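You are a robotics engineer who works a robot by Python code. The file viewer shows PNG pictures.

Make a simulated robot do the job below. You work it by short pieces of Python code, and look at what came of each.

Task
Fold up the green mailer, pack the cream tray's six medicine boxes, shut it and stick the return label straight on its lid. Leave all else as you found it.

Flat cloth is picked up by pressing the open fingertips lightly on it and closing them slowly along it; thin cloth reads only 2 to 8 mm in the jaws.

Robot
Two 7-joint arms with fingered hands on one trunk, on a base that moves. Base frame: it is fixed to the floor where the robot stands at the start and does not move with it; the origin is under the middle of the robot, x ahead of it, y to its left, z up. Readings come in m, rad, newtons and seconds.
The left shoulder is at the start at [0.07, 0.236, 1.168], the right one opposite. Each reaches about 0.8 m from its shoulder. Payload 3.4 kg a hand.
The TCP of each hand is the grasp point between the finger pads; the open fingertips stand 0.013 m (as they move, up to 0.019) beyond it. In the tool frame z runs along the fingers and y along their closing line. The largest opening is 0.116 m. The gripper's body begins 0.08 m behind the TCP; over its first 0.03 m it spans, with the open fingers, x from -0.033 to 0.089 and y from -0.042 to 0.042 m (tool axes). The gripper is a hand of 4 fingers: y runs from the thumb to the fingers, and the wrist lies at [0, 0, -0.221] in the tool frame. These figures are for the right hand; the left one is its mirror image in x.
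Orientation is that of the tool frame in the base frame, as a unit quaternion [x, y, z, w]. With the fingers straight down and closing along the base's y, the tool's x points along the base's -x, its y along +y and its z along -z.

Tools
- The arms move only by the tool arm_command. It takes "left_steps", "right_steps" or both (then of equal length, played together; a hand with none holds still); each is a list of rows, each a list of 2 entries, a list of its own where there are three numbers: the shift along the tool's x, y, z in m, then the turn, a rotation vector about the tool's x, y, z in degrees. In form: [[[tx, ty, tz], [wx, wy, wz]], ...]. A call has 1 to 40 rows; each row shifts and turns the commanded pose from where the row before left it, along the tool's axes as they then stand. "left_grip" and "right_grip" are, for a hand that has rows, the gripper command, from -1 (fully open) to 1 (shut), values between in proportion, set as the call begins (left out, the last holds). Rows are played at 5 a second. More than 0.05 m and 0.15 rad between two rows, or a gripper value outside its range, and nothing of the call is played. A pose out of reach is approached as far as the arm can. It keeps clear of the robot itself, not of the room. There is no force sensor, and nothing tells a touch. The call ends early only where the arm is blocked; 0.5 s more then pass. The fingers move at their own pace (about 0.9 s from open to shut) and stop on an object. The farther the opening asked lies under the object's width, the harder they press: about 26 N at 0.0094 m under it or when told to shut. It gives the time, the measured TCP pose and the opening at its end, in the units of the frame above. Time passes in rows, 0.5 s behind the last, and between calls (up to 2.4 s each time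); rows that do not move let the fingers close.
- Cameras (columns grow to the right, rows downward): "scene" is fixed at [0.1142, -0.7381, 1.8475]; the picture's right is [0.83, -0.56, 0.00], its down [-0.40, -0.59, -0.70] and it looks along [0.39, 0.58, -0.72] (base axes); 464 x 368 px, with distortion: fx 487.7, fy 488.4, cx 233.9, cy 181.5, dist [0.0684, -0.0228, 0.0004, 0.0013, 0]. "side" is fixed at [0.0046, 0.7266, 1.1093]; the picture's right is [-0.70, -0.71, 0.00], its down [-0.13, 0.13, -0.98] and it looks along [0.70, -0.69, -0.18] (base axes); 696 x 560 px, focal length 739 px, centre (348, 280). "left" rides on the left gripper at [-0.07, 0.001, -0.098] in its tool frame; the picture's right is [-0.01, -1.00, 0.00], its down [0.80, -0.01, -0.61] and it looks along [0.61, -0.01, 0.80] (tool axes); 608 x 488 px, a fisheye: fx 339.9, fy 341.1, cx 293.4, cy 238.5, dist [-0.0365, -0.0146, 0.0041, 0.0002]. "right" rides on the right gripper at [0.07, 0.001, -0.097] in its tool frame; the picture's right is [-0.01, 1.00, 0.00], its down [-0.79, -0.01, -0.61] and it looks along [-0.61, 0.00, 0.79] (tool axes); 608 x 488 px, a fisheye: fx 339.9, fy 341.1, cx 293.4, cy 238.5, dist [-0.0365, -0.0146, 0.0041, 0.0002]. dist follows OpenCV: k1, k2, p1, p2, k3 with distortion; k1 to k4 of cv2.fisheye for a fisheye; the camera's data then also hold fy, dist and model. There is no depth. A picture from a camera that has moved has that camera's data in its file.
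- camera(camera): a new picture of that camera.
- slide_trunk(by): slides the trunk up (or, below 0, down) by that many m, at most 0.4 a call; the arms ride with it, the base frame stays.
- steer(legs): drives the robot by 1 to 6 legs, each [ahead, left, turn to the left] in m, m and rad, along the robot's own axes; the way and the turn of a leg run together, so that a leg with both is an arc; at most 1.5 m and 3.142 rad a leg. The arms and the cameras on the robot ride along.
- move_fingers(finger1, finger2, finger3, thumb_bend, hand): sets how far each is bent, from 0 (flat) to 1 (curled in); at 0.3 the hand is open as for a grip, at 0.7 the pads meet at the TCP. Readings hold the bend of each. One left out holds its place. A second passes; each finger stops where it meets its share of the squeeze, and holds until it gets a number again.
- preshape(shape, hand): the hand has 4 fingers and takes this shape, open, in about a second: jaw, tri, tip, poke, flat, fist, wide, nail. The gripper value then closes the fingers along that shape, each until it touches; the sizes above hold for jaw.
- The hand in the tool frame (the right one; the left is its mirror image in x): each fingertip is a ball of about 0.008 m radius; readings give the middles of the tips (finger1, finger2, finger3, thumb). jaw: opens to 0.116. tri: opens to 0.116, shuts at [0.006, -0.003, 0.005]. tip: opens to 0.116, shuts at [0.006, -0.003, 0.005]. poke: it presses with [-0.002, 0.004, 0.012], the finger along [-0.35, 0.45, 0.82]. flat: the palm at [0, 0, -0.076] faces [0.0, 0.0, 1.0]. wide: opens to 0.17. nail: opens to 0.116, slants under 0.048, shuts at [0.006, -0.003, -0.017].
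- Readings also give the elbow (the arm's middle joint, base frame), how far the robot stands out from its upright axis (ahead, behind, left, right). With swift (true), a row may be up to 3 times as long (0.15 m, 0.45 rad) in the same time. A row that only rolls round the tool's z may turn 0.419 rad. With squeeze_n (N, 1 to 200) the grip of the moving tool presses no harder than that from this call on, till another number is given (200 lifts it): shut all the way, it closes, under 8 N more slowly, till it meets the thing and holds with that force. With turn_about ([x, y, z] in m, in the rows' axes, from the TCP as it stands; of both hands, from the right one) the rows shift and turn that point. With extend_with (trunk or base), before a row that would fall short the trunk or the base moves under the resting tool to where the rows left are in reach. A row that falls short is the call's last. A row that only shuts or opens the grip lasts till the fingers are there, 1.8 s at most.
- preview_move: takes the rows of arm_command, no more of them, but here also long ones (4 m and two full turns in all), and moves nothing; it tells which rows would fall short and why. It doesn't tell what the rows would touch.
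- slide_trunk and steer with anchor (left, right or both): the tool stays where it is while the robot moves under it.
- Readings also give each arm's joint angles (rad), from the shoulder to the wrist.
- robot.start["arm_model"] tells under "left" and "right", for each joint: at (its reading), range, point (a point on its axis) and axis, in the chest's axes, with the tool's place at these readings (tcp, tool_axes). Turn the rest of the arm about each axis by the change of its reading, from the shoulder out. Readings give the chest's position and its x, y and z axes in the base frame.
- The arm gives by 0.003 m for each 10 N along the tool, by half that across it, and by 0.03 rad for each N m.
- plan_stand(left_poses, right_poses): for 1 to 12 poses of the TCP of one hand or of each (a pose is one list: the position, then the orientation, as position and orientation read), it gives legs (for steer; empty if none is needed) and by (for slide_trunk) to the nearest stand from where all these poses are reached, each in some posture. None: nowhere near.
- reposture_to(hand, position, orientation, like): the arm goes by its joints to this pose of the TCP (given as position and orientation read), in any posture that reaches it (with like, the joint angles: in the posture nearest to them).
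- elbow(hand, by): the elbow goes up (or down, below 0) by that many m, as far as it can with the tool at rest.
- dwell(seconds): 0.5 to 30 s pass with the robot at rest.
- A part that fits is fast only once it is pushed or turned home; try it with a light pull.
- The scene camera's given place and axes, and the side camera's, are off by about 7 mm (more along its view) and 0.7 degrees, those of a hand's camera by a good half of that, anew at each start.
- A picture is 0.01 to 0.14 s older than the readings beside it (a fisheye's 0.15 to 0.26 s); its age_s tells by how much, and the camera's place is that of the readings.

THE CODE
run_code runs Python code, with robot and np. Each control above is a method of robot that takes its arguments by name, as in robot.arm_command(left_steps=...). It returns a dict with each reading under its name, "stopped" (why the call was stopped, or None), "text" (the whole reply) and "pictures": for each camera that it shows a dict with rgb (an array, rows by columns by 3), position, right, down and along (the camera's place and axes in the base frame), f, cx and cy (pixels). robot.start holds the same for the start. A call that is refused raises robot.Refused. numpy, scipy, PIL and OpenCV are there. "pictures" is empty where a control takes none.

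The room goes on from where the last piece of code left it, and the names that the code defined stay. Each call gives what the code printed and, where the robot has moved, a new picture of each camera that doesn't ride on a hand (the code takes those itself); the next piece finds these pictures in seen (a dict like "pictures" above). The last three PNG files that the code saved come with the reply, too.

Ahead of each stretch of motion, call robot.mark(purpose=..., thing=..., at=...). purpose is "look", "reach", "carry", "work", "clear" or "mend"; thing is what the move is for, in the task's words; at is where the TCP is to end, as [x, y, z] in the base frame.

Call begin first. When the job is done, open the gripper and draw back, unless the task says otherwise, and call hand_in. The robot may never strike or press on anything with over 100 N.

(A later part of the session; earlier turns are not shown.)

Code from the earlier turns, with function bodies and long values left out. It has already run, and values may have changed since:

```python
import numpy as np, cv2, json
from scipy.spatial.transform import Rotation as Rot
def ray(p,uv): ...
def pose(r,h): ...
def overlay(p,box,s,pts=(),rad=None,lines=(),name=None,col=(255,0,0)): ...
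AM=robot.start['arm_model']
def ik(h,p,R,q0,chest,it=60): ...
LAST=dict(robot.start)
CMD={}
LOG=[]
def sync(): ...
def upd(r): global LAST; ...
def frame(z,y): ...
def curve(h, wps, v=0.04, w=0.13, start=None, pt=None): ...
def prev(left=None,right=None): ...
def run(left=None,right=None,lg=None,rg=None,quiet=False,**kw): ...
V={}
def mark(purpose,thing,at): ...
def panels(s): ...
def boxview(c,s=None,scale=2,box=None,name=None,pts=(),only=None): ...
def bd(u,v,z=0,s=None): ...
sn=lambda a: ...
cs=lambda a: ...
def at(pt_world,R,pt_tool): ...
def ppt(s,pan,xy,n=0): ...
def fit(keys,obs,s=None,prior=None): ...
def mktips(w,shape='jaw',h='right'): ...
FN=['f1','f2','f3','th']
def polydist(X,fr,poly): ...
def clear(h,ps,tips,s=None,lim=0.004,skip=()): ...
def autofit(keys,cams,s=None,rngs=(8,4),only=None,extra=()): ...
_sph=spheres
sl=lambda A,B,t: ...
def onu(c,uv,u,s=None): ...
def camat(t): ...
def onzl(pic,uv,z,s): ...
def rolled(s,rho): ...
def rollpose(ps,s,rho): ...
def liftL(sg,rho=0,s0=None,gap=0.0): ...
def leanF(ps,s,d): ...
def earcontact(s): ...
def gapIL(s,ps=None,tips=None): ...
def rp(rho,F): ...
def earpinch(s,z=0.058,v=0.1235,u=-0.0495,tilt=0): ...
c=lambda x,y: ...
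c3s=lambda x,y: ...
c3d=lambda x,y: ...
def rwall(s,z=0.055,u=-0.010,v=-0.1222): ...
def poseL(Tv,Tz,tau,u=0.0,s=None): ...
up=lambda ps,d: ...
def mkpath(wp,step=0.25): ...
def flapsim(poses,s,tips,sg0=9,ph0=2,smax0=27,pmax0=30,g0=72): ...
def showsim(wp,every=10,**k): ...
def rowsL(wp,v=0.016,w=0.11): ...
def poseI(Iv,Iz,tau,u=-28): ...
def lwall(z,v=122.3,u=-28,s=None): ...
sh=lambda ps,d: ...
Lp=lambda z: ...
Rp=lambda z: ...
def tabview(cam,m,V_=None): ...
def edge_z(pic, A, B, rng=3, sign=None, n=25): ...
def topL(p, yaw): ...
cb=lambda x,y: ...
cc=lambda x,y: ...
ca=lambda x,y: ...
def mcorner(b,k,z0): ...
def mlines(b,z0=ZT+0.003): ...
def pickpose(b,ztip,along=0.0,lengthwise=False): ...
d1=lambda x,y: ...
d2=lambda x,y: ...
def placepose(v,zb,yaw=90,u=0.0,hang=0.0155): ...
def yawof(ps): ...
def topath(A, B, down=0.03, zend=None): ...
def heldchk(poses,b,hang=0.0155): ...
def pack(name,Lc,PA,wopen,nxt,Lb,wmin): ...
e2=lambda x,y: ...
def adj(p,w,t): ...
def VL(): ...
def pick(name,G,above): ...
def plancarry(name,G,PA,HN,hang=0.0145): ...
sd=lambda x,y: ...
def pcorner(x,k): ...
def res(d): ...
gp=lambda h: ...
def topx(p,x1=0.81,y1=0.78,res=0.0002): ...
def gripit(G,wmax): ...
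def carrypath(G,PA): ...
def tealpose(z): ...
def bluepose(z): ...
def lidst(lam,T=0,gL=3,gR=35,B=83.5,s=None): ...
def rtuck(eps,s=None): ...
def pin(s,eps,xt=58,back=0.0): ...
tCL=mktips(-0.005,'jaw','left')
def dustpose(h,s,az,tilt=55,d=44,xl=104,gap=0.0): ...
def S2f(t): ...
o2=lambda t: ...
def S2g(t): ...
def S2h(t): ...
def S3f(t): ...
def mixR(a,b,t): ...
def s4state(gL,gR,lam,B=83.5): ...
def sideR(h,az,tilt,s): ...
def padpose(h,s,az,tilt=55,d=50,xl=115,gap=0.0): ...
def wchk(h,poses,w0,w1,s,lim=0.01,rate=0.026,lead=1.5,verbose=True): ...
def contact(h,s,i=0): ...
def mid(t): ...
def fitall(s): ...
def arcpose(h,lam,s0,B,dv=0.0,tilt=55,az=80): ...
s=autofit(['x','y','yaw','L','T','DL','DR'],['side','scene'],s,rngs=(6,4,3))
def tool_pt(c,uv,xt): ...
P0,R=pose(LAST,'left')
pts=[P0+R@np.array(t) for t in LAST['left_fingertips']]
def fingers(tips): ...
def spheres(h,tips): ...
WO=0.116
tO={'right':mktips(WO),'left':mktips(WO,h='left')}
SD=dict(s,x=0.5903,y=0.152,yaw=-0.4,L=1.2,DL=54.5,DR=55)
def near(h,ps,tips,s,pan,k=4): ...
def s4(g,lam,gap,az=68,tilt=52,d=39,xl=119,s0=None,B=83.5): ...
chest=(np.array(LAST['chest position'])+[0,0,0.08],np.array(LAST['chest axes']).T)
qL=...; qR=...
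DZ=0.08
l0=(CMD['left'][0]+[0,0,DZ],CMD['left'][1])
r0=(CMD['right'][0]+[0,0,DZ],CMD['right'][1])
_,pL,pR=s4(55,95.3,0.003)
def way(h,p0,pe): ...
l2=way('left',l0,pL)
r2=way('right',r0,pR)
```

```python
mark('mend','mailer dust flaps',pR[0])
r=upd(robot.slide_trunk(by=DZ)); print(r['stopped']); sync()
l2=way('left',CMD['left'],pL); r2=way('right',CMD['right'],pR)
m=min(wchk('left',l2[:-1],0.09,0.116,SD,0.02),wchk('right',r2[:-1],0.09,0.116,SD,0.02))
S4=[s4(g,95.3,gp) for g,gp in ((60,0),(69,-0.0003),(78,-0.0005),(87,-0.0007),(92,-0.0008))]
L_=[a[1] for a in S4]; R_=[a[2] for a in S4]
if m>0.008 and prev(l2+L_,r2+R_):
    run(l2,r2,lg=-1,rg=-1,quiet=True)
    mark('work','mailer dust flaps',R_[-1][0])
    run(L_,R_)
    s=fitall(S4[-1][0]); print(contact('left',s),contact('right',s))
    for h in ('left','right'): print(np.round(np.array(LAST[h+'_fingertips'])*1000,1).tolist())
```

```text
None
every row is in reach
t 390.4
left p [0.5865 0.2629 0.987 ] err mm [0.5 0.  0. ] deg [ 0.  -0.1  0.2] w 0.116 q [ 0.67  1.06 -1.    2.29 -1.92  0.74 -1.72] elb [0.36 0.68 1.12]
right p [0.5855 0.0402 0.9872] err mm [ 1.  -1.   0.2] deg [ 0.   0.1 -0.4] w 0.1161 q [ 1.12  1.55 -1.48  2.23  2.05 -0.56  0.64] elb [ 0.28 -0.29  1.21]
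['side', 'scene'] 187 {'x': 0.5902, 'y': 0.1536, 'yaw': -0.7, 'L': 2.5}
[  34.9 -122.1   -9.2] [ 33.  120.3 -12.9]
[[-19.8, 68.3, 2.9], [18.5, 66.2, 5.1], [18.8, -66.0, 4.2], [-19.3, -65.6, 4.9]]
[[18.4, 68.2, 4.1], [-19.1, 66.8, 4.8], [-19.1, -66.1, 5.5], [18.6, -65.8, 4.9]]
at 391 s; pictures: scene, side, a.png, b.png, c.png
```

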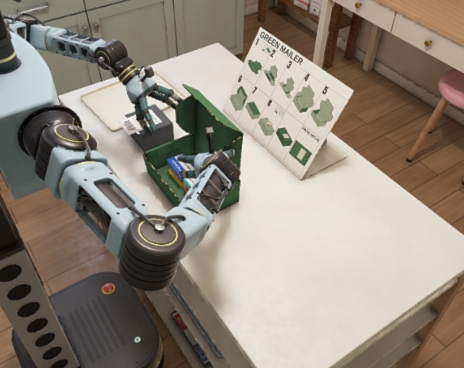

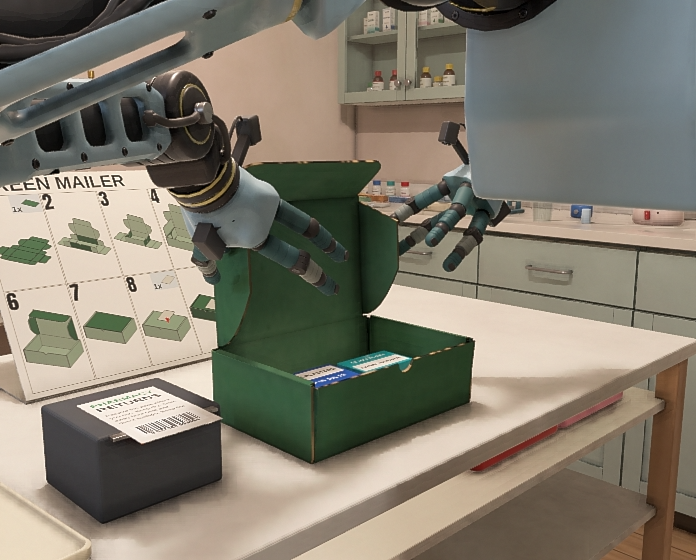

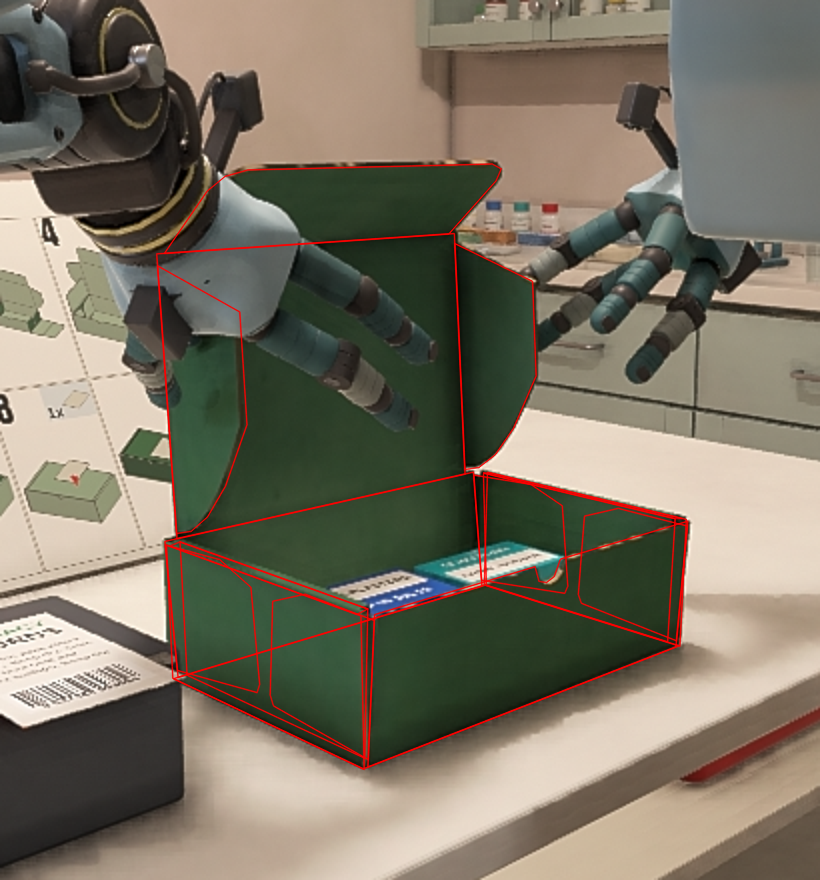

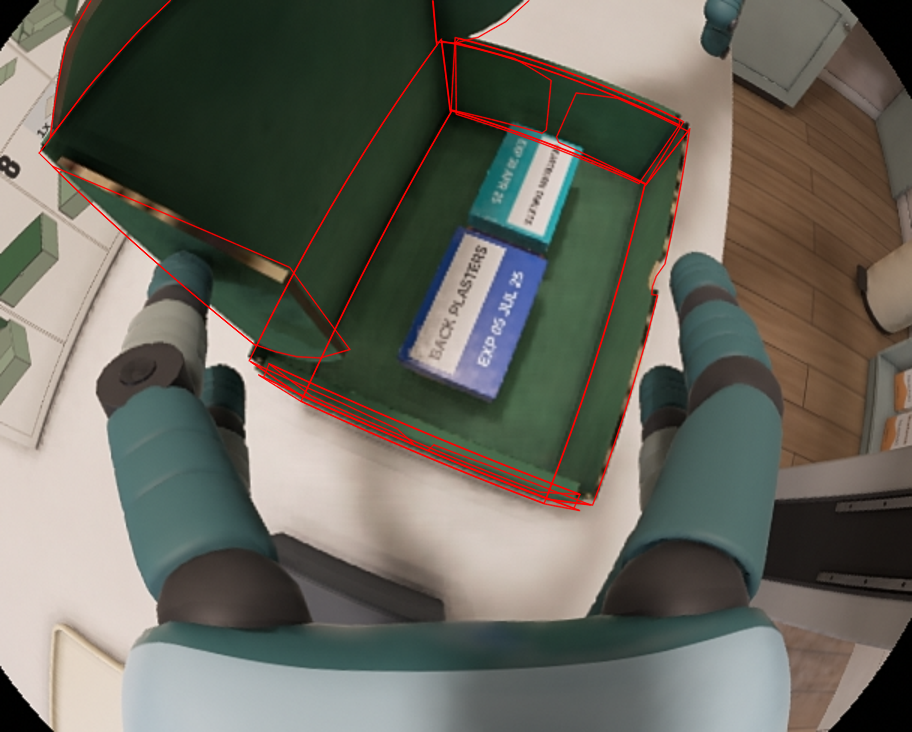

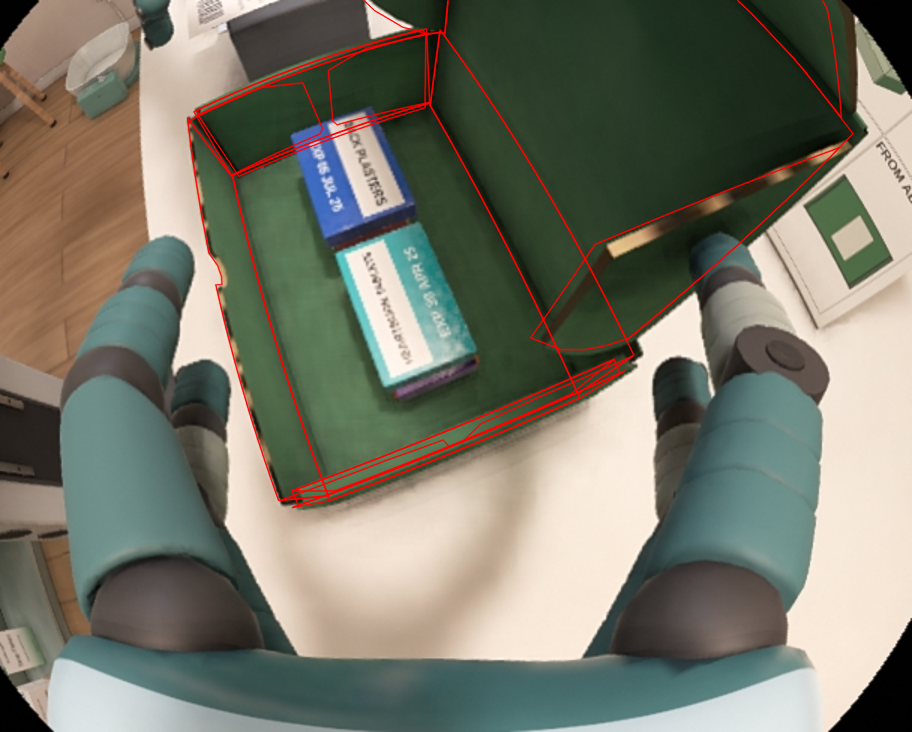

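```python
SE=dict(s,x=0.5905,y=0.1520,yaw=-0.5,L=2.2,DL=90.5,DR=90.5)
print(contact('left',SE),contact('right',SE))
CMD0=dict(CMD); TP0={h:np.array(LAST[h+'_fingertips'][0]) for h in CMD}
def arcpose(h,lam,s0,B,dv=0.0):
    s_=dict(s0,B=B,L=180-B-lam); pan='DL' if h=='left' else 'DR'
    O0,R0_=panels(s0)[1][pan]; O,R=panels(s_)[1][pan]
    tp=CMD0[h][0]+CMD0[h][1]@TP0[h]; loc=(tp-O0)@R0_
    return s_,at(O+R@loc+bd(0,dv*(1 if h=='left' else -1),0,s0),CMD0[h][1],TP0[h])
KA=[(91,-0.0008),(85.5,-0.001),(79,-0.001)]
AL_=[arcpose('left',k[0],SE,83.5,k[1]) for k in KA]; AR_=[arcpose('right',k[0],SE,83.5,k[1]) for k in KA]
mark('work','mailer lid',AR_[-1][1][0])
run([a[1] for a in AL_],[a[1] for a in AR_])
s=fitall(AL_[-1][0]); print(contact('left',s),contact('right',s))
for h in ('left','right'): print(np.round(np.array(LAST[h+'_fingertips'])*1000,1).tolist())
```

```text
[  35.6 -121.9   -9.7] [ 34.5 120.1 -10.6]
t 392.0
left p [0.5547 0.2622 0.976 ] err mm [0.4 0.  0.5] deg [-0.1 -0.4  0.2] w 0.1159 q [ 0.59  1.12 -1.02  2.39 -2.04  0.69 -1.64] elb [0.34 0.69 1.12]
right p [0.5553 0.0426 0.9768] err mm [2.1 0.1 1.1] deg [-0.1 -0.1 -0.5] w 0.116 q [ 1.07  1.63 -1.51  2.33  2.04 -0.49  0.6 ] elb [ 0.26 -0.29  1.22]
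['side', 'scene'] 202 {'x': 0.5814, 'y': 0.1535, 'yaw': -0.3, 'L': 11.5}
[  40.2 -115.5   -5.9] [ 39.6 115.5  -9. ]
[[-18.7, 66.4, 4.6], [18.5, 66.2, 5.1], [18.8, -66.0, 4.2], [-19.3, -65.6, 4.9]]
[[18.0, 65.5, 4.6], [-19.1, 66.8, 4.8], [-19.1, -66.1, 5.5], [18.6, -65.8, 4.9]]
at 392 s; pictures: scene, side, a.png, b.png, c.png
```

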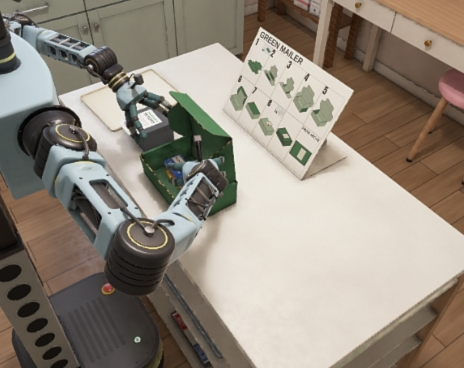

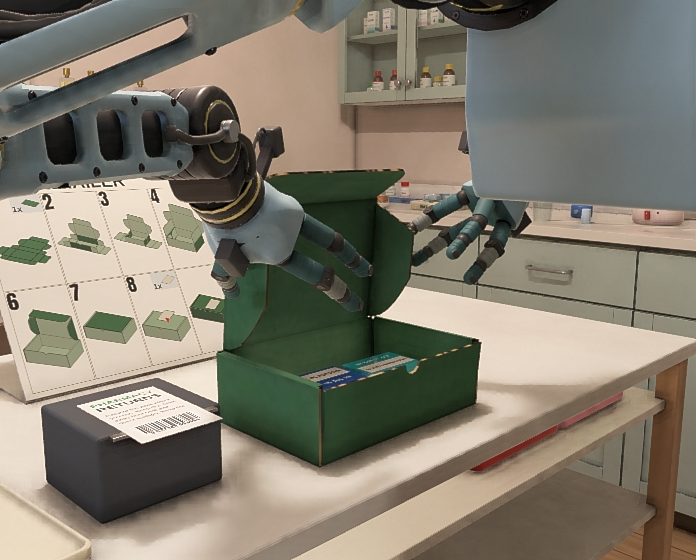

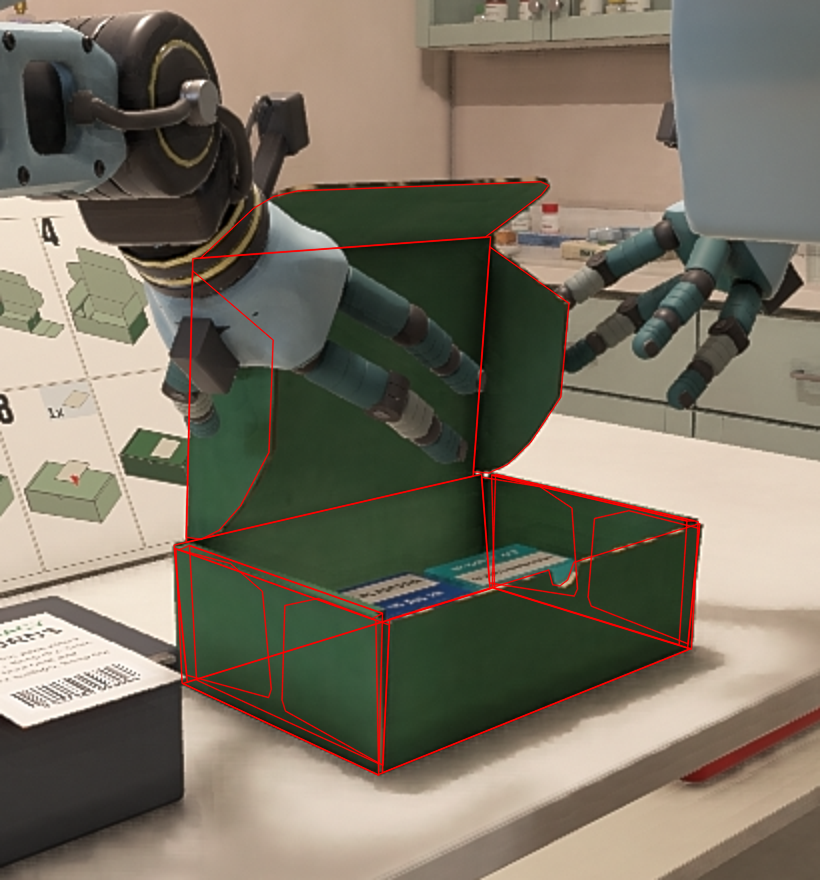

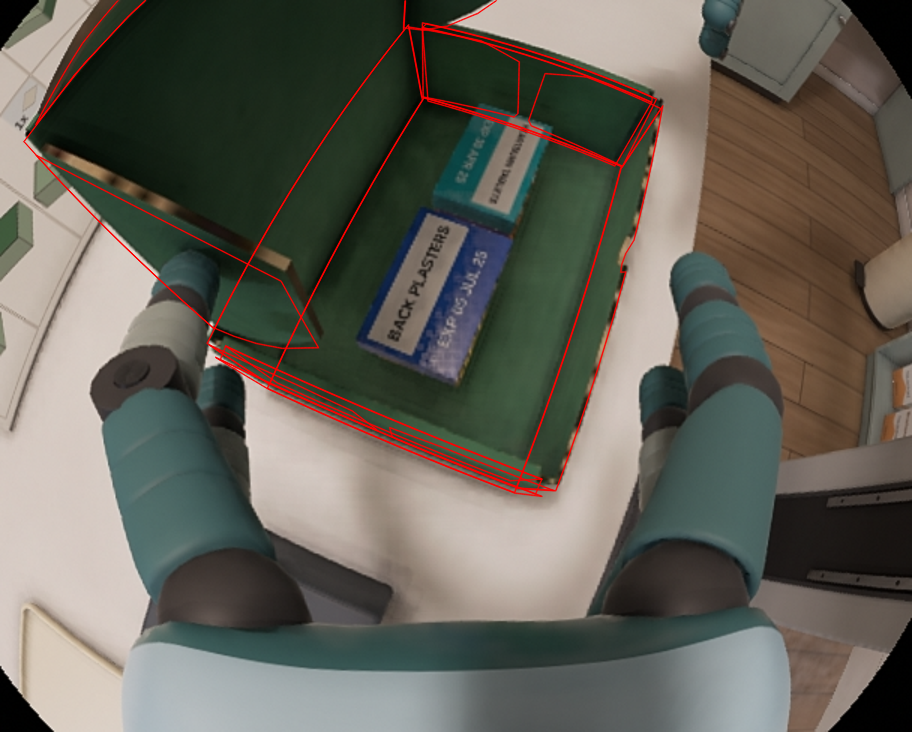

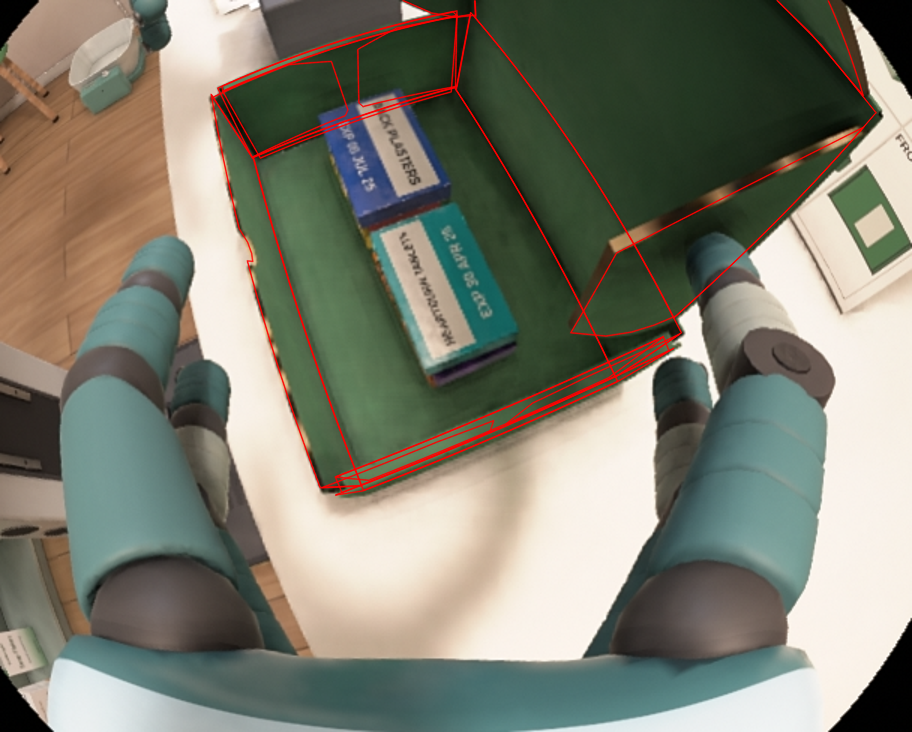

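```python
only=['base','F','SL','SR','L','B','T','DL','DR']
a=autofit(['x','y','yaw','B','L','DL','DR','T'],['side','scene'],dict(s,DL=93,DR=91),rngs=(6,4,3),only=only)
obs=[('right','DR',(70,129),np.array([613,246])/1.5),('left','DL',(70,-129),np.array([289,262])/1.5),
     ('right','DR',(0,153),np.array([860,129])/1.5),('left','DL',(0,-153),np.array([48,147])/1.5),
     ('right','DR',(70,70),np.array([573,331])/1.5),('left','DL',(70,-70),np.array([322,338])/1.5)]
b=autofit(['x','y','yaw','B','L','DL','DR'],['left','right'],a,rngs=(6,4),only=only,extra=obs*3)
print(contact('left',a),contact('right',a),contact('left',b),contact('right',b))
boxview('left',b,1.5,None,'b.png'); boxview('right',b,1.5,None,'c.png'); boxview('side',a,3,(190,150,490,480),'a.png')
for r_ in LOG[-3:]: print(r_['t'],np.round(np.array(r_['left_fingertips'][0])*1000,1),np.round(np.array(r_['right_fingertips'][0])*1000,1),r_.get('left_bend'),r_.get('right_bend'))
```

```text
['side', 'scene'] 241 {'x': 0.5818, 'y': 0.153, 'yaw': -0.3, 'B': 83.4, 'L': 12.3, 'DL': 86.0, 'DR': 92.0, 'T': 51.8}
['left', 'right'] 169 {'x': 0.5821, 'y': 0.1514, 'yaw': -0.1, 'B': 84.0, 'L': 11.1, 'DL': 92.0, 'DR': 92.9}
[  40.  -116.    -3.3] [ 38.5 116.   -9.5] [  39.5 -115.4   -8.9] [ 39.6 115.5  -8.7]
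388.8 [-18.5  66.    5.1] [18.6 66.3  4.6] [0.3, 0.3, 0.3, 0.25] [0.3, 0.3, 0.3, 0.3]
390.4 [-19.8  68.3   2.9] [18.4 68.2  4.1] [0.28, 0.3, 0.3, 0.25] [0.28, 0.3, 0.3, 0.3]
392.0 [-18.7  66.4   4.6] [18.  65.5  4.6] [0.3, 0.3, 0.3, 0.25] [0.3, 0.3, 0.3, 0.3]
at 392 s; pictures: b.png, c.png, a.png
```

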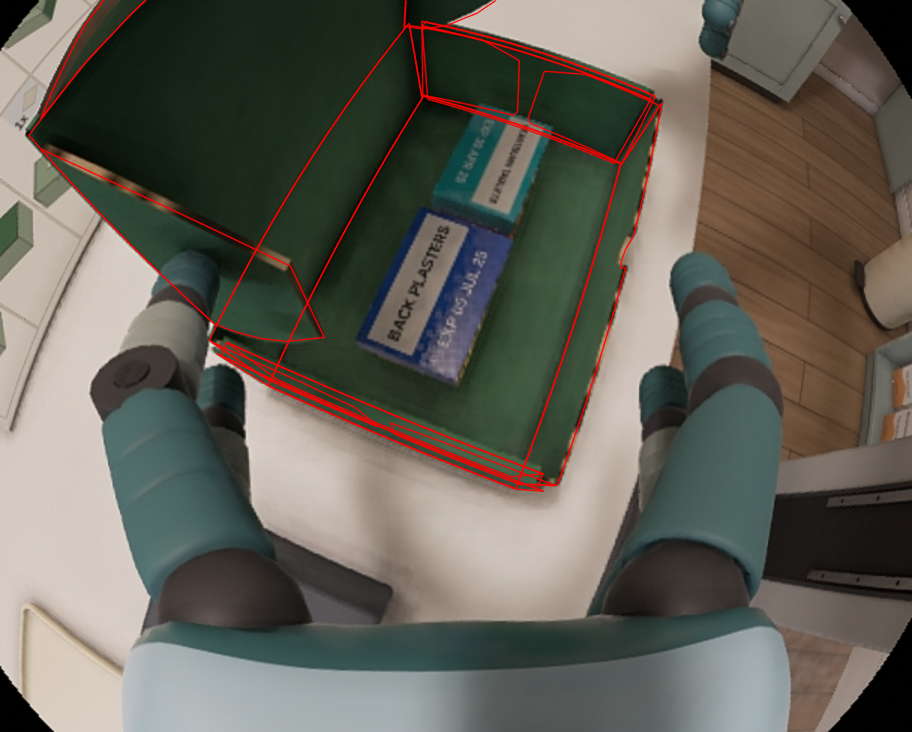

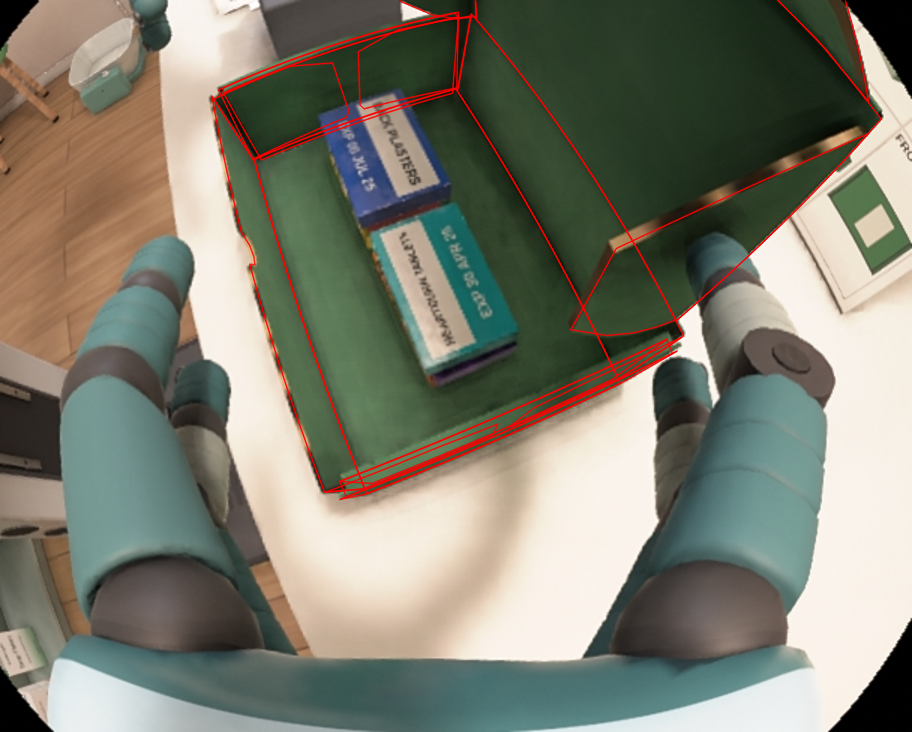

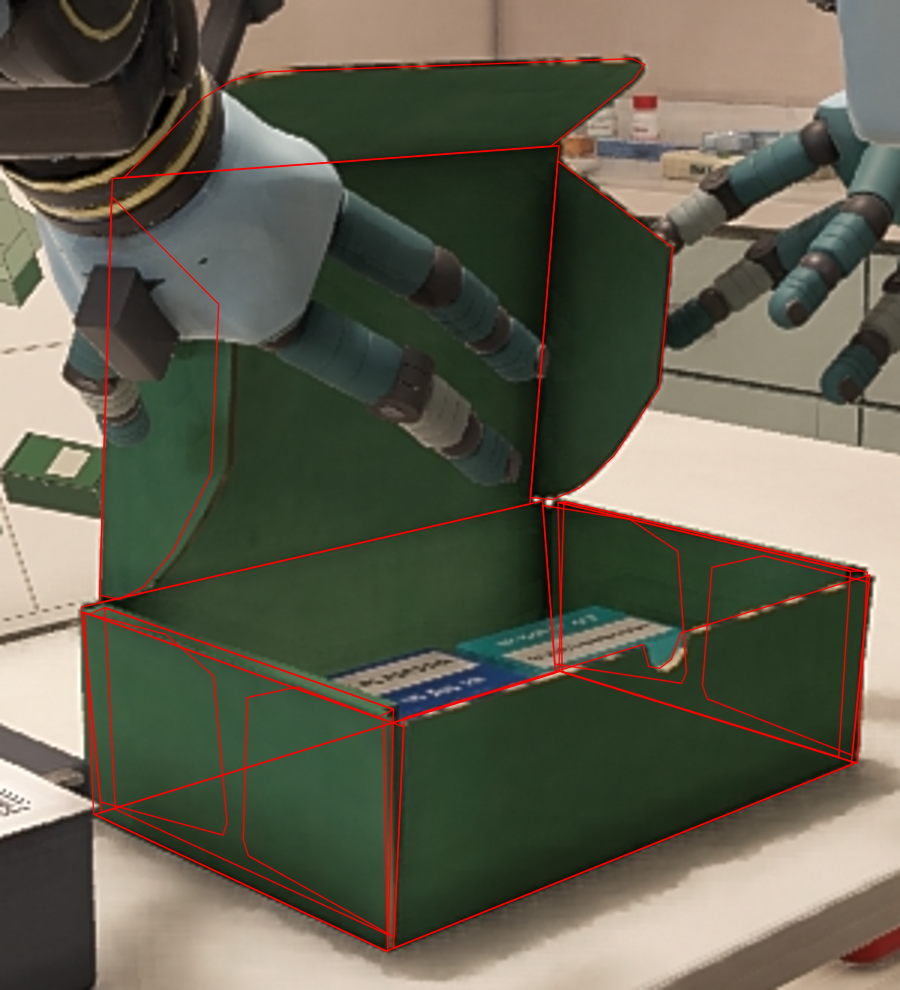

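```python
SE=dict(b,x=0.582,y=0.1514,yaw=-0.15,B=83.7,L=11.5,DL=92,DR=92.5,T=53)
print(contact('left',SE),contact('right',SE))
CMD0=dict(CMD); TP0={h:np.array(LAST[h+'_fingertips'][0]) for h in CMD}
KA=[(79,0.0),(73,0.0)]
AL_=[arcpose('left',k[0],SE,83.7,k[1]) for k in KA]; AR_=[arcpose('right',k[0],SE,83.7,k[1]) for k in KA]
mark('work','mailer lid',AR_[-1][1][0])
run([a[1] for a in AL_],[a[1] for a in AR_])
s=fitall(dict(AL_[-1][0],L=20)); print(contact('left',s),contact('right',s))
b=autofit(['x','y','yaw','B','L','DL','DR'],['left','right'],s,rngs=(8,6,4),only=only); print(contact('left',b),contact('right',b))
for h in ('left','right'): print(np.round(np.array(LAST[h+'_fingertips'])*1000,1).tolist())
```

```text
[  39.7 -115.6   -9. ] [ 39.6 115.6  -8.4]
t 393.1
left p [0.5337 0.2617 0.9635] err mm [ 1.  -0.5  0.7] deg [-0.2 -0.3  0. ] w 0.116 q [ 0.52  1.15 -1.03  2.44 -2.14  0.65 -1.6 ] elb [0.33 0.7  1.12]
right p [0.5319 0.0418 0.9637] err mm [ 0.1 -0.7  1. ] deg [-0.1 -0.  -0. ] w 0.1157 q [ 1.03  1.67 -1.55  2.37  2.04 -0.44  0.54] elb [ 0.25 -0.29  1.22]
['side', 'scene'] 131 {'x': 0.5818, 'y': 0.1532, 'yaw': 0.0, 'L': 19.2}
[  47.2 -113.    -5.1] [ 50.3 112.9 -10.4]
['left', 'right'] 130 {'x': 0.581, 'y': 0.1523, 'yaw': 0.0, 'B': 83.8, 'L': 9.4, 'DL': 158.6, 'DR': 162.8}
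[  19.6 -103.3  -61.8] [ 13.2 102.7 -67.1]
[[-19.9, 65.2, 5.1], [18.5, 66.2, 5.1], [18.8, -66.0, 4.2], [-19.3, -65.6, 4.9]]
[[18.5, 64.4, 4.5], [-19.1, 66.8, 4.8], [-19.1, -66.1, 5.5], [18.6, -65.8, 4.9]]
at 393 s; pictures: scene, side, a.png, b.png, c.png
```

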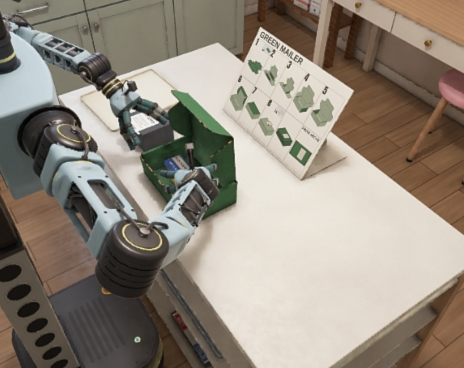

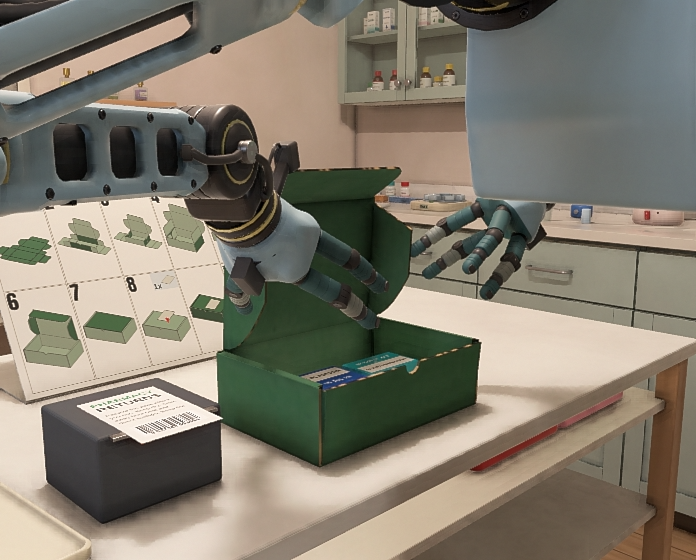

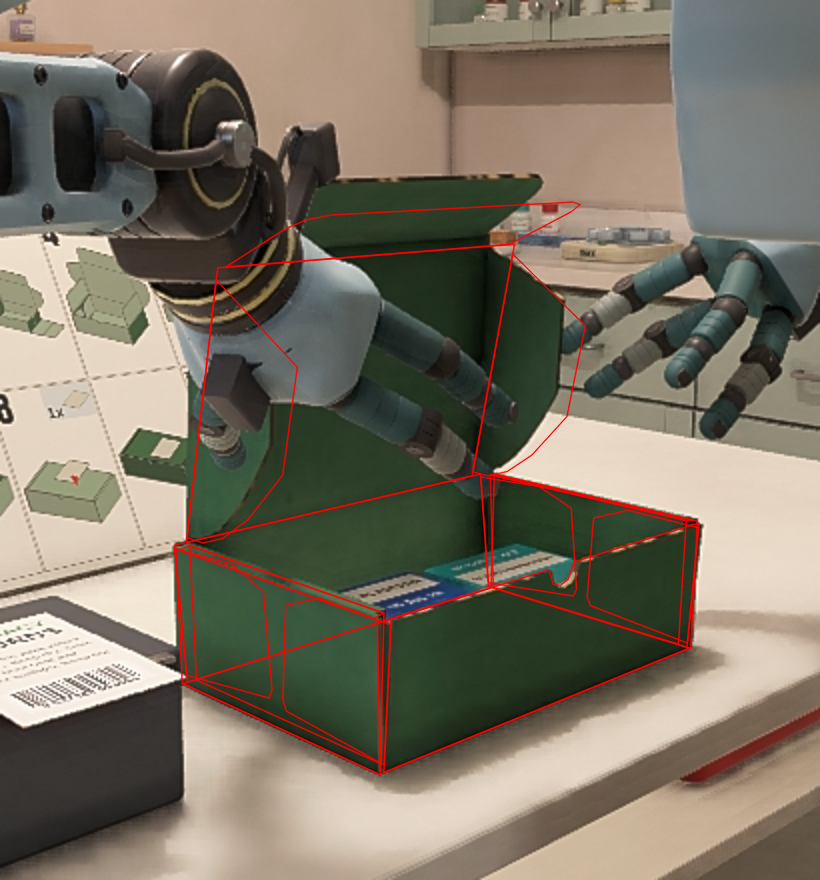

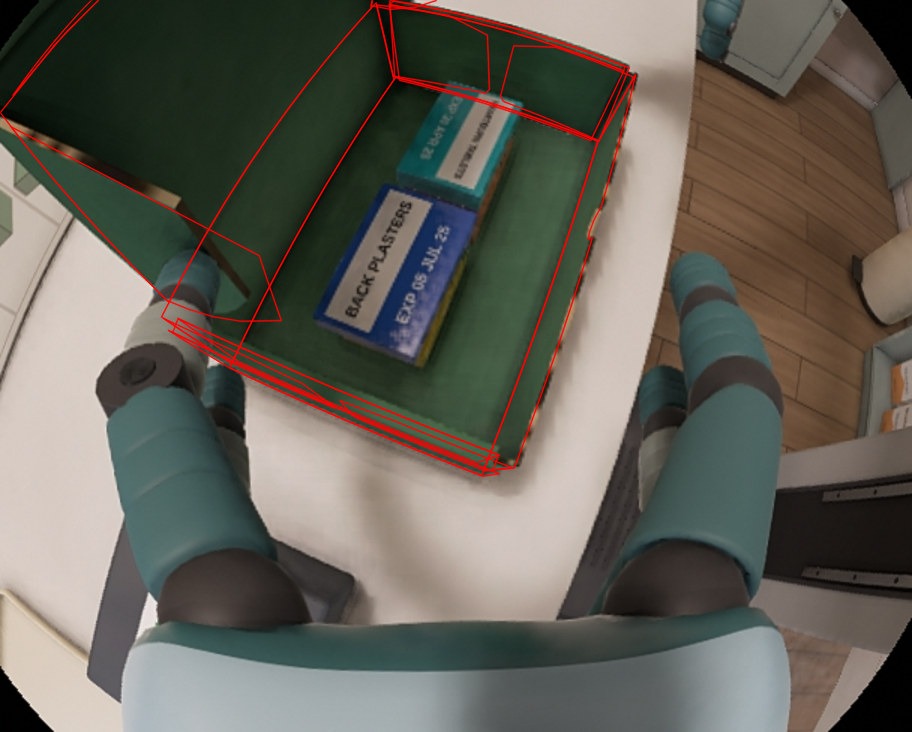

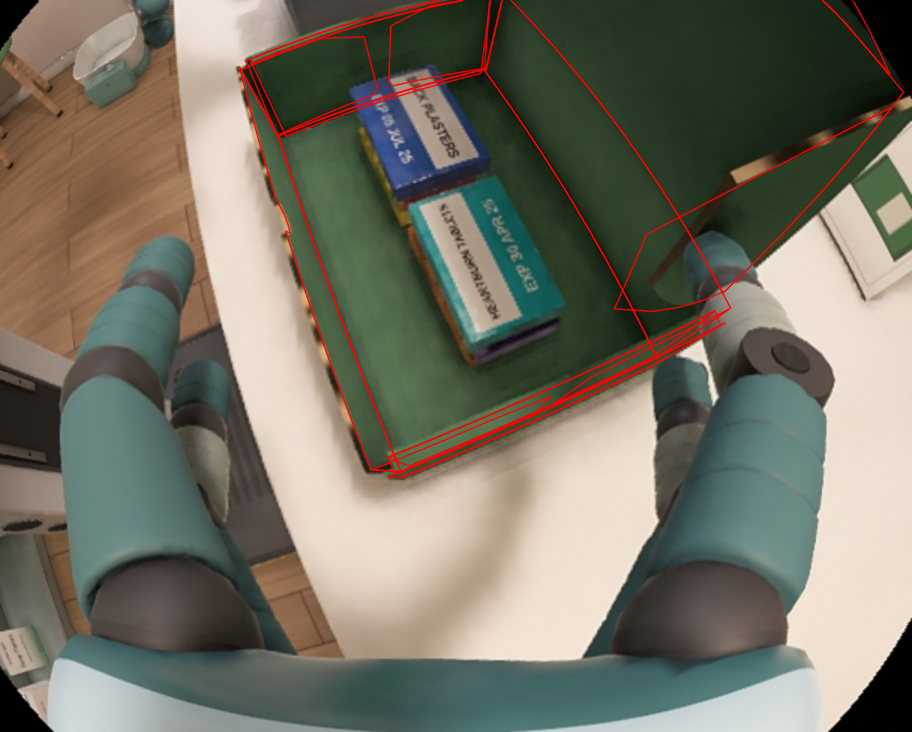

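```python
SF=dict(SE,x=0.5815,y=0.152,yaw=0.0,L=9.4,DL=91,DR=92)
SF=autofit(['x','y','yaw','L'],['side','scene'],SF,rngs=(6,4,3),only=['base','F','SL','SR','L','B','T'])
obs=[('right','DR',(70,129),np.array([733,178])/1.5),('left','DL',(70,-129),np.array([180,204])/1.5),('right','DR',(70,70),np.array([650,281])/1.5),('left','DL',(70,-70),np.array([248,299])/1.5)]
SF=fit(['DL','DR','L'],obs,dict(SF,y=0.152)); print(contact('left',SF),contact('right',SF))
def pinL(s,beta=35,lag=0,c=(46,116),back=0.0):
    O,R=panels(s)[1]['DL']; dh=R[:,0]; lh=-R[:,1]; a=lh*cs(beta)+dh*sn(beta)
    Rt=frame(-a,-R[:,2]); Rt=Rot.from_rotvec(-lh*np.radians(lag)).as_matrix()@Rt
    return at(ppt(s,'DL',(c[0],-c[1]),0)-Rt[:,2]*back,Rt,[0,0,0.005])
chest=(np.array(LAST['chest position']),np.array(LAST['chest axes']).T)
qL=np.array(LAST['left_joint angles'])
for beta in (28,35,42):
    q=qL.copy(); print('beta',beta)
    for g,lam,lag,w in ((55,90.5,-8,0.024),(75,90.5,0,0),(91,90.5,5,0),(91,75,5,0),(91,60,5,0),(91,50,5,0),(91,42,5,0),(91,38,5,0)):
        s_=lidst(lam,53,g,g,83.7,SF); l=pinL(s_,beta,lag); q,e=ik('left',*l,q,chest)
        print(g,lam,np.round(l[0],3),np.round(l[1][:,2],2),'wr',np.round(l[0]-0.221*l[1][:,2],3),np.round(q,2),round(e,4),clear('left',l,mktips(w,h='left'),s_,0.02,skip=('DL',)))
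```

```text
['side', 'scene'] 203 {'x': 0.5817, 'y': 0.1532, 'yaw': -0.3, 'L': 10.0}
{'DL': 91.1, 'DR': 94.0, 'L': 10.4} res [-2.9  0.3 -4.4 -0.3 -1.8  1.2 -1.7 -1.5]
[  64.4 -104.5   -5.9] [ 66.  103.8 -11.5]
beta 28
55 90.5 [0.633 0.293 0.998] [ 0.41 -0.22 -0.89] wr [0.543 0.341 1.193] [ 0.86  0.67 -0.96  2.18 -2.3   1.6  -0.85] 0.0001 {'T': ('th_prox', 10.8)}
75 90.5 [0.626 0.278 0.998] [ 0.45 -0.12 -0.89] wr [0.528 0.306 1.194] [ 0.88  0.55 -1.01  2.18 -2.43  1.74 -0.6 ] 0.0001 {'T': ('th_prox', 5.2)}
91 90.5 [0.625 0.265 0.998] [ 0.46 -0.03 -0.89] wr [0.523 0.273 1.194] [ 0.9   0.44 -1.06  2.12 -2.52  1.86 -0.4 ] 0.0 {'L': ('f1_nail', 19.7), 'T': ('th_prox', 1.5)}
91 75 [0.594 0.265 0.981] [ 0.68 -0.04 -0.73] wr [0.444 0.273 1.142] [ 0.91  0.54 -1.36  2.34 -2.86  1.79 -0.18] 0.0 {'L': ('f1_nail', 19.7), 'T': ('th_prox', 1.5)}
91 60 [0.57  0.265 0.957] [ 0.85 -0.04 -0.53] wr [0.383 0.274 1.074] [ 1.59  0.29 -2.21  2.37 -2.85  1.76  0.64] 0.0 {'L': ('f1_nail', 19.7), 'T': ('th_prox', 1.5)}
91 50 [0.558 0.265 0.938] [ 0.93 -0.04 -0.38] wr [0.353 0.274 1.021] [ 1.63 -0.01 -2.44  2.28 -2.86  1.91  0.96] 0.0 {'L': ('f1_nail', 19.7), 'T': ('th_prox', 1.5)}
91 42 [0.55  0.266 0.921] [ 0.97 -0.04 -0.24] wr [0.336 0.274 0.975] [ 1.58 -0.2  -2.57  2.17 -2.82  2.01  1.13] 0.006 {'EFL': ('f2_tip', 17.5), 'L': ('f1_nail', 19.7), 'T': ('th_prox', 1.5), 'SL': ('f2_tip', 16.1), 'AL': ('f2_tip', 14.8), 'IL': ('f2_tip', 14.8)}
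91 38 [0.547 0.266 0.913] [ 0.98 -0.04 -0.17] wr [0.33  0.274 0.951] [ 1.54 -0.2  -2.57  2.11 -2.86  2.01  1.09] 0.0245 {'F': ('f3_prox', 10.2), 'EFL': ('f2_tip', 8.8), 'L': ('f1_nail', 19.7), 'T': ('th_prox', 1.5), 'SL': ('f2_tip', 7.7), 'AL': ('f2_tip', 6.4), 'IL': ('f2_tip', 6.4)}
beta 35
55 90.5 [0.633 0.293 0.997] [ 0.5  -0.26 -0.82] wr [0.522 0.352 1.179] [ 0.77  0.73 -0.94  2.27 -2.42  1.5  -0.84] 0.0 {'T': ('th_prox', 18.6)}
75 90.5 [0.626 0.278 0.997] [ 0.55 -0.15 -0.82] wr [0.505 0.312 1.179] [ 0.79  0.59 -1.01  2.26 -2.59  1.68 -0.6 ] 0.0001 {'T': ('th_prox', 14.6)}
91 90.5 [0.624 0.265 0.997] [ 0.56 -0.04 -0.82] wr [0.499 0.275 1.179] [ 0.81  0.45 -1.07  2.2  -2.71  1.84 -0.41] 0.0001 {'T': ('th_prox', 10.3)}
91 75 [0.594 0.265 0.98 ] [ 0.76 -0.04 -0.64] wr [0.425 0.275 1.122] [ 1.25  0.56 -1.73  2.36 -2.86  1.71  0.14] 0.0001 {'T': ('th_prox', 10.3)}
91 60 [0.57  0.265 0.956] [ 0.9  -0.04 -0.42] wr [0.37  0.275 1.05 ] [ 1.67  0.12 -2.35  2.34 -2.86  1.83  0.85] 0.0 {'T': ('th_prox', 10.3)}
91 50 [0.557 0.266 0.937] [ 0.96 -0.04 -0.26] wr [0.344 0.275 0.995] [ 1.65 -0.18 -2.55  2.22 -2.81  1.99  1.13] 0.0 {'T': ('th_prox', 10.3)}
91 42 [0.55  0.266 0.921] [ 0.99 -0.04 -0.12] wr [0.331 0.275 0.948] [ 1.57 -0.21 -2.57  2.11 -2.86  2.01  1.09] 0.0333 {'F': ('f3_prox', 15.6), 'EFL': ('f2_tip', 17.4), 'T': ('th_prox', 10.3), 'SL': ('f2_tip', 15.7), 'AL': ('f2_tip', 14.4), 'IL': ('f2_tip', 14.4)}
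91 38 [0.547 0.266 0.912] [ 1.   -0.04 -0.05] wr [0.327 0.275 0.924] [ 1.55 -0.23 -2.57  2.05 -2.86  2.01  1.08] 0.0518 {'F': ('f3_prox', 3.3), 'EFL': ('f2_tip', 9.0), 'T': ('th_prox', 10.3), 'SL': ('f2_dist', 7.1), 'AL': ('f2_tip', 6.1), 'IL': ('f2_tip', 6.1)}
beta 42
55 90.5 [0.633 0.294 0.997] [ 0.59 -0.31 -0.75] wr [0.503 0.361 1.162] [ 0.66  0.78 -0.91  2.34 -2.56  1.38 -0.83] 0.0 {}
75 90.5 [0.626 0.279 0.997] [ 0.64 -0.18 -0.75] wr [0.484 0.317 1.162] [ 0.68  0.61 -1.    2.33 -2.77  1.61 -0.6 ] 0.0002 {}
91 90.5 [0.624 0.265 0.997] [ 0.66 -0.05 -0.75] wr [0.478 0.276 1.162] [ 0.78  0.48 -1.13  2.26 -2.86  1.79 -0.38] 0.0 {'T': ('th_prox', 19.7)}
91 75 [0.593 0.265 0.98 ] [ 0.84 -0.05 -0.55] wr [0.409 0.277 1.1  ] [ 1.54  0.44 -2.06  2.37 -2.86  1.69  0.46] 0.0 {'T': ('th_prox', 19.7)}
91 60 [0.57  0.265 0.956] [ 0.95 -0.05 -0.31] wr [0.36  0.277 1.024] [ 1.7  -0.05 -2.46  2.29 -2.86  1.92  1.01] 0.0 {'T': ('th_prox', 19.7)}
91 50 [0.557 0.266 0.937] [ 0.99 -0.05 -0.14] wr [0.339 0.277 0.968] [ 1.63 -0.19 -2.57  2.16 -2.86  2.01  1.11] 0.0226 {'T': ('th_prox', 19.7)}
91 42 [0.55  0.266 0.92 ] [ 1.   -0.05 -0.  ] wr [0.329 0.277 0.92 ] [ 1.58 -0.24 -2.57  2.05 -2.86  2.01  1.08] 0.0605 {'F': ('f3_prox', 9.1), 'EFL': ('f2_dist', 17.1), 'T': ('th_prox', 19.7), 'SL': ('f2_dist', 15.0), 'AL': ('f2_tip', 14.2), 'IL': ('f2_tip', 14.2)}
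91 38 [0.547 0.266 0.912] [ 1.   -0.05  0.07] wr [0.327 0.277 0.896] [ 1.55 -0.26 -2.57  1.99 -2.86  2.01  1.07] 0.0793 {'F': ('f3_prox', -2.9), 'EFL': ('f2_dist', 8.7), 'T': ('th_prox', 19.7), 'SL': ('f2_dist', 6.5), 'AL': ('f2_tip', 6.1), 'IL': ('f2_tip', 6.1)}
at 393 s; pictures: none, as the robot has not moved
```

```python
SF=dict(SF,y=0.152,L=10.0,DL=92,DR=92.5)
def pinL(s,beta=35,lag=0,c=(46,116),back=0.0):
    O,R=panels(s)[1]['DL']; dh=R[:,0]; lh=-R[:,1]; a=lh*cs(beta)+dh*sn(beta); no=-R[:,2]
    a2=a*cs(lag)+no*sn(lag); Rt=frame(-a2,no)
    return at(ppt(s,'DL',(c[0],-c[1]),0)-Rt[:,2]*back,Rt,[0,0,0.005])
def strad(s,tau=50,vb=-70,dv=35,zb=70,gapf=0.0,gapb=0.0,w=0.116):
    # right hand: outer back tip (f2) behind the back wall, outer front tip (f3) on the lid
    tp=mktips(w); D=tp[1,1]-tp[2,1]
    pb=ppt(s,'B',(zb,vb),-(8+1.25+gapb*1000))
    from scipy.optimize import brentq
    f=lambda xl:np.linalg.norm(ppt(s,'L',(xl,vb+dv),-(9.25+gapf*1000))-pb)-D
    xl=brentq(f,20,200); pf=ppt(s,'L',(xl,vb+dv),-(9.25+gapf*1000)); y=(pb-pf)/D
    n=panels(s)[1]['L'][1][:,2]; n=n-y*(n@y); n/=np.linalg.norm(n); side=np.cross(y,n); side*=np.sign(side[1])
    R=frame(n*cs(tau)+side*sn(tau),y); return at(pb,R,tp[1]),xl
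def wr(ps): return np.round(ps[0]-0.221*ps[1][:,2],3)
c0=np.array(LAST['chest position']); cR=np.array(LAST['chest axes']).T
for bk,dz in ((0.06,0),(0.09,0),(0.12,0),(0.12,-0.04),(0.15,-0.04)):
    chest=(c0+[-bk,0,dz],cR); print('back',bk,'dz',dz)
    q=np.array(LAST['left_joint angles'])
    for g,lam,lag in ((55,90.5,0),(91,90.5,8),(91,75,8),(91,60,8),(91,50,8),(91,42,8)):
        s_=lidst(lam,53,g,g,83.7,SF); l=pinL(s_,33,lag); q,e=ik('left',*l,q,chest)
        if lam<=60 or lam==75: print('  L',lam,np.round(q,2),round(e,4))
    q=np.array(LAST['right_joint angles'])
    for lam in (42,28,0):
        s_=lidst(lam,53,88,88,83.7,SF); r,xl=strad(s_); q,e=ik('right',*r,q,chest,200); print('  R',lam,round(xl),wr(r),np.round(q,2),round(e,4))
s_=lidst(42,53,88,88,83.7,SF); print(clear('left',pinL(s_,33,8),tCL,s_,0.02,skip=('DL',)),clear('right',strad(s_)[0],tO['right'],s_,0.02))
```

```text
back 0.06 dz 0
  L 75 [ 1.    0.65 -1.4   2.23 -2.86  1.47 -0.12] 0.0
  L 60 [ 1.92  0.09 -2.5   2.26 -2.86  1.45  1.05] 0.0
  L 50 [ 1.8  -0.11 -2.57  2.18 -2.86  1.7   1.17] 0.0143
  L 42 [ 1.67 -0.18 -2.57  2.08 -2.86  1.87  1.15] 0.036
  R 42 115 [ 0.719 -0.06   1.053] [ 1.21  0.43 -1.44  0.68  2.32 -1.53  0.74] 0.0
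  R 28 115 [ 0.677 -0.06   1.057] [ 1.16  0.66 -1.43  1.1   2.25 -1.25  0.72] 0.0
  R 0 118 [ 0.594 -0.062  1.035] [ 1.02  0.91 -1.41  1.55  2.09 -0.77  0.52] 0.0001
back 0.09 dz 0
  L 75 [ 0.92  0.61 -1.28  2.12 -2.86  1.43 -0.24] 0.0001
  L 60 [ 1.97  0.07 -2.54  2.18 -2.84  1.33  1.08] 0.0
  L 50 [ 1.83 -0.08 -2.57  2.11 -2.86  1.6   1.14] 0.0182
  L 42 [ 1.7  -0.16 -2.57  2.02 -2.86  1.77  1.13] 0.0396
  R 42 115 [ 0.719 -0.06   1.053] [ 1.27  0.1  -1.4   0.06  2.26 -1.73  0.54] 0.0124
  R 28 115 [ 0.677 -0.06   1.057] [ 1.25  0.09 -1.42  0.03  2.28 -1.63  0.35] 0.0222
  R 0 118 [ 0.594 -0.062  1.035] [ 1.17  0.12 -1.42  0.03  2.39 -1.43 -0.09] 0.0788
back 0.12 dz 0
  L 75 [ 0.87  0.56 -1.18  2.02 -2.86  1.38 -0.35] 0.0
  L 60 [ 1.95  0.11 -2.53  2.09 -2.86  1.25  1.01] 0.0
  L 50 [ 1.84 -0.06 -2.57  2.03 -2.86  1.5   1.11] 0.0216
  L 42 [ 1.72 -0.14 -2.57  1.94 -2.86  1.67  1.1 ] 0.0432
  R 42 115 [ 0.719 -0.06   1.053] [ 1.29  0.09 -1.39  0.05  2.26 -1.73  0.56] 0.0382
  R 28 115 [ 0.677 -0.06   1.057] [ 1.27  0.11 -1.39  0.08  2.25 -1.58  0.38] 0.0
  R 0 118 [ 0.594 -0.062  1.035] [ 1.19  0.11 -1.38  0.03  2.34 -1.39 -0.07] 0.0565
back 0.12 dz -0.04
  L 75 [ 0.95  0.55 -1.14  2.05 -2.77  1.46 -0.37] 0.0
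  L 60 [ 1.92  0.33 -2.35  2.17 -2.85  1.28  0.75] 0.0
  L 50 [ 1.97 -0.02 -2.57  2.13 -2.86  1.47  1.13] 0.0087
  L 42 [ 1.85 -0.11 -2.57  2.06 -2.86  1.67  1.13] 0.0283
  R 42 115 [ 0.719 -0.06   1.053] [ 1.35  0.11 -1.36  0.07  2.24 -1.77  0.62] 0.0298
  R 28 115 [ 0.677 -0.06   1.057] [ 1.34  0.09 -1.37  0.03  2.23 -1.66  0.42] 0.0076
  R 0 118 [ 0.594 -0.062  1.035] [ 1.26  0.11 -1.39  0.03  2.33 -1.46 -0.01] 0.0672
back 0.15 dz -0.04
  L 75 [ 0.98  0.52 -1.13  1.94 -2.74  1.4  -0.41] 0.0
  L 60 [ 1.88  0.37 -2.31  2.07 -2.86  1.2   0.68] 0.0
  L 50 [ 1.97 -0.   -2.57  2.04 -2.86  1.38  1.09] 0.0123
  L 42 [ 1.86 -0.09 -2.57  1.97 -2.86  1.57  1.1 ] 0.0326
  R 42 115 [ 0.719 -0.06   1.053] [ 1.36  0.1  -1.35  0.06  2.23 -1.76  0.62] 0.056
  R 28 115 [ 0.677 -0.06   1.057] [ 1.34  0.1  -1.33  0.06  2.19 -1.63  0.44] 0.0179
  R 0 118 [ 0.594 -0.062  1.035] [ 1.28  0.1  -1.33  0.03  2.26 -1.42  0.01] 0.0442
{'F': ('f3_prox', 18.8), 'EFL': ('f2_tip', 17.1), 'L': ('f1_nail', 19.8), 'T': ('th_prox', 7.2), 'SL': ('f2_dist', 15.4), 'AL': ('f2_tip', 14.0), 'IL': ('f2_tip', 14.0)} {'B': ('f2_tip', -0.0), 'L': ('f3_tip', 0.0), 'DR': ('f2_prox', 17.3)}
at 393 s; pictures: none, as the robot has not moved
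```

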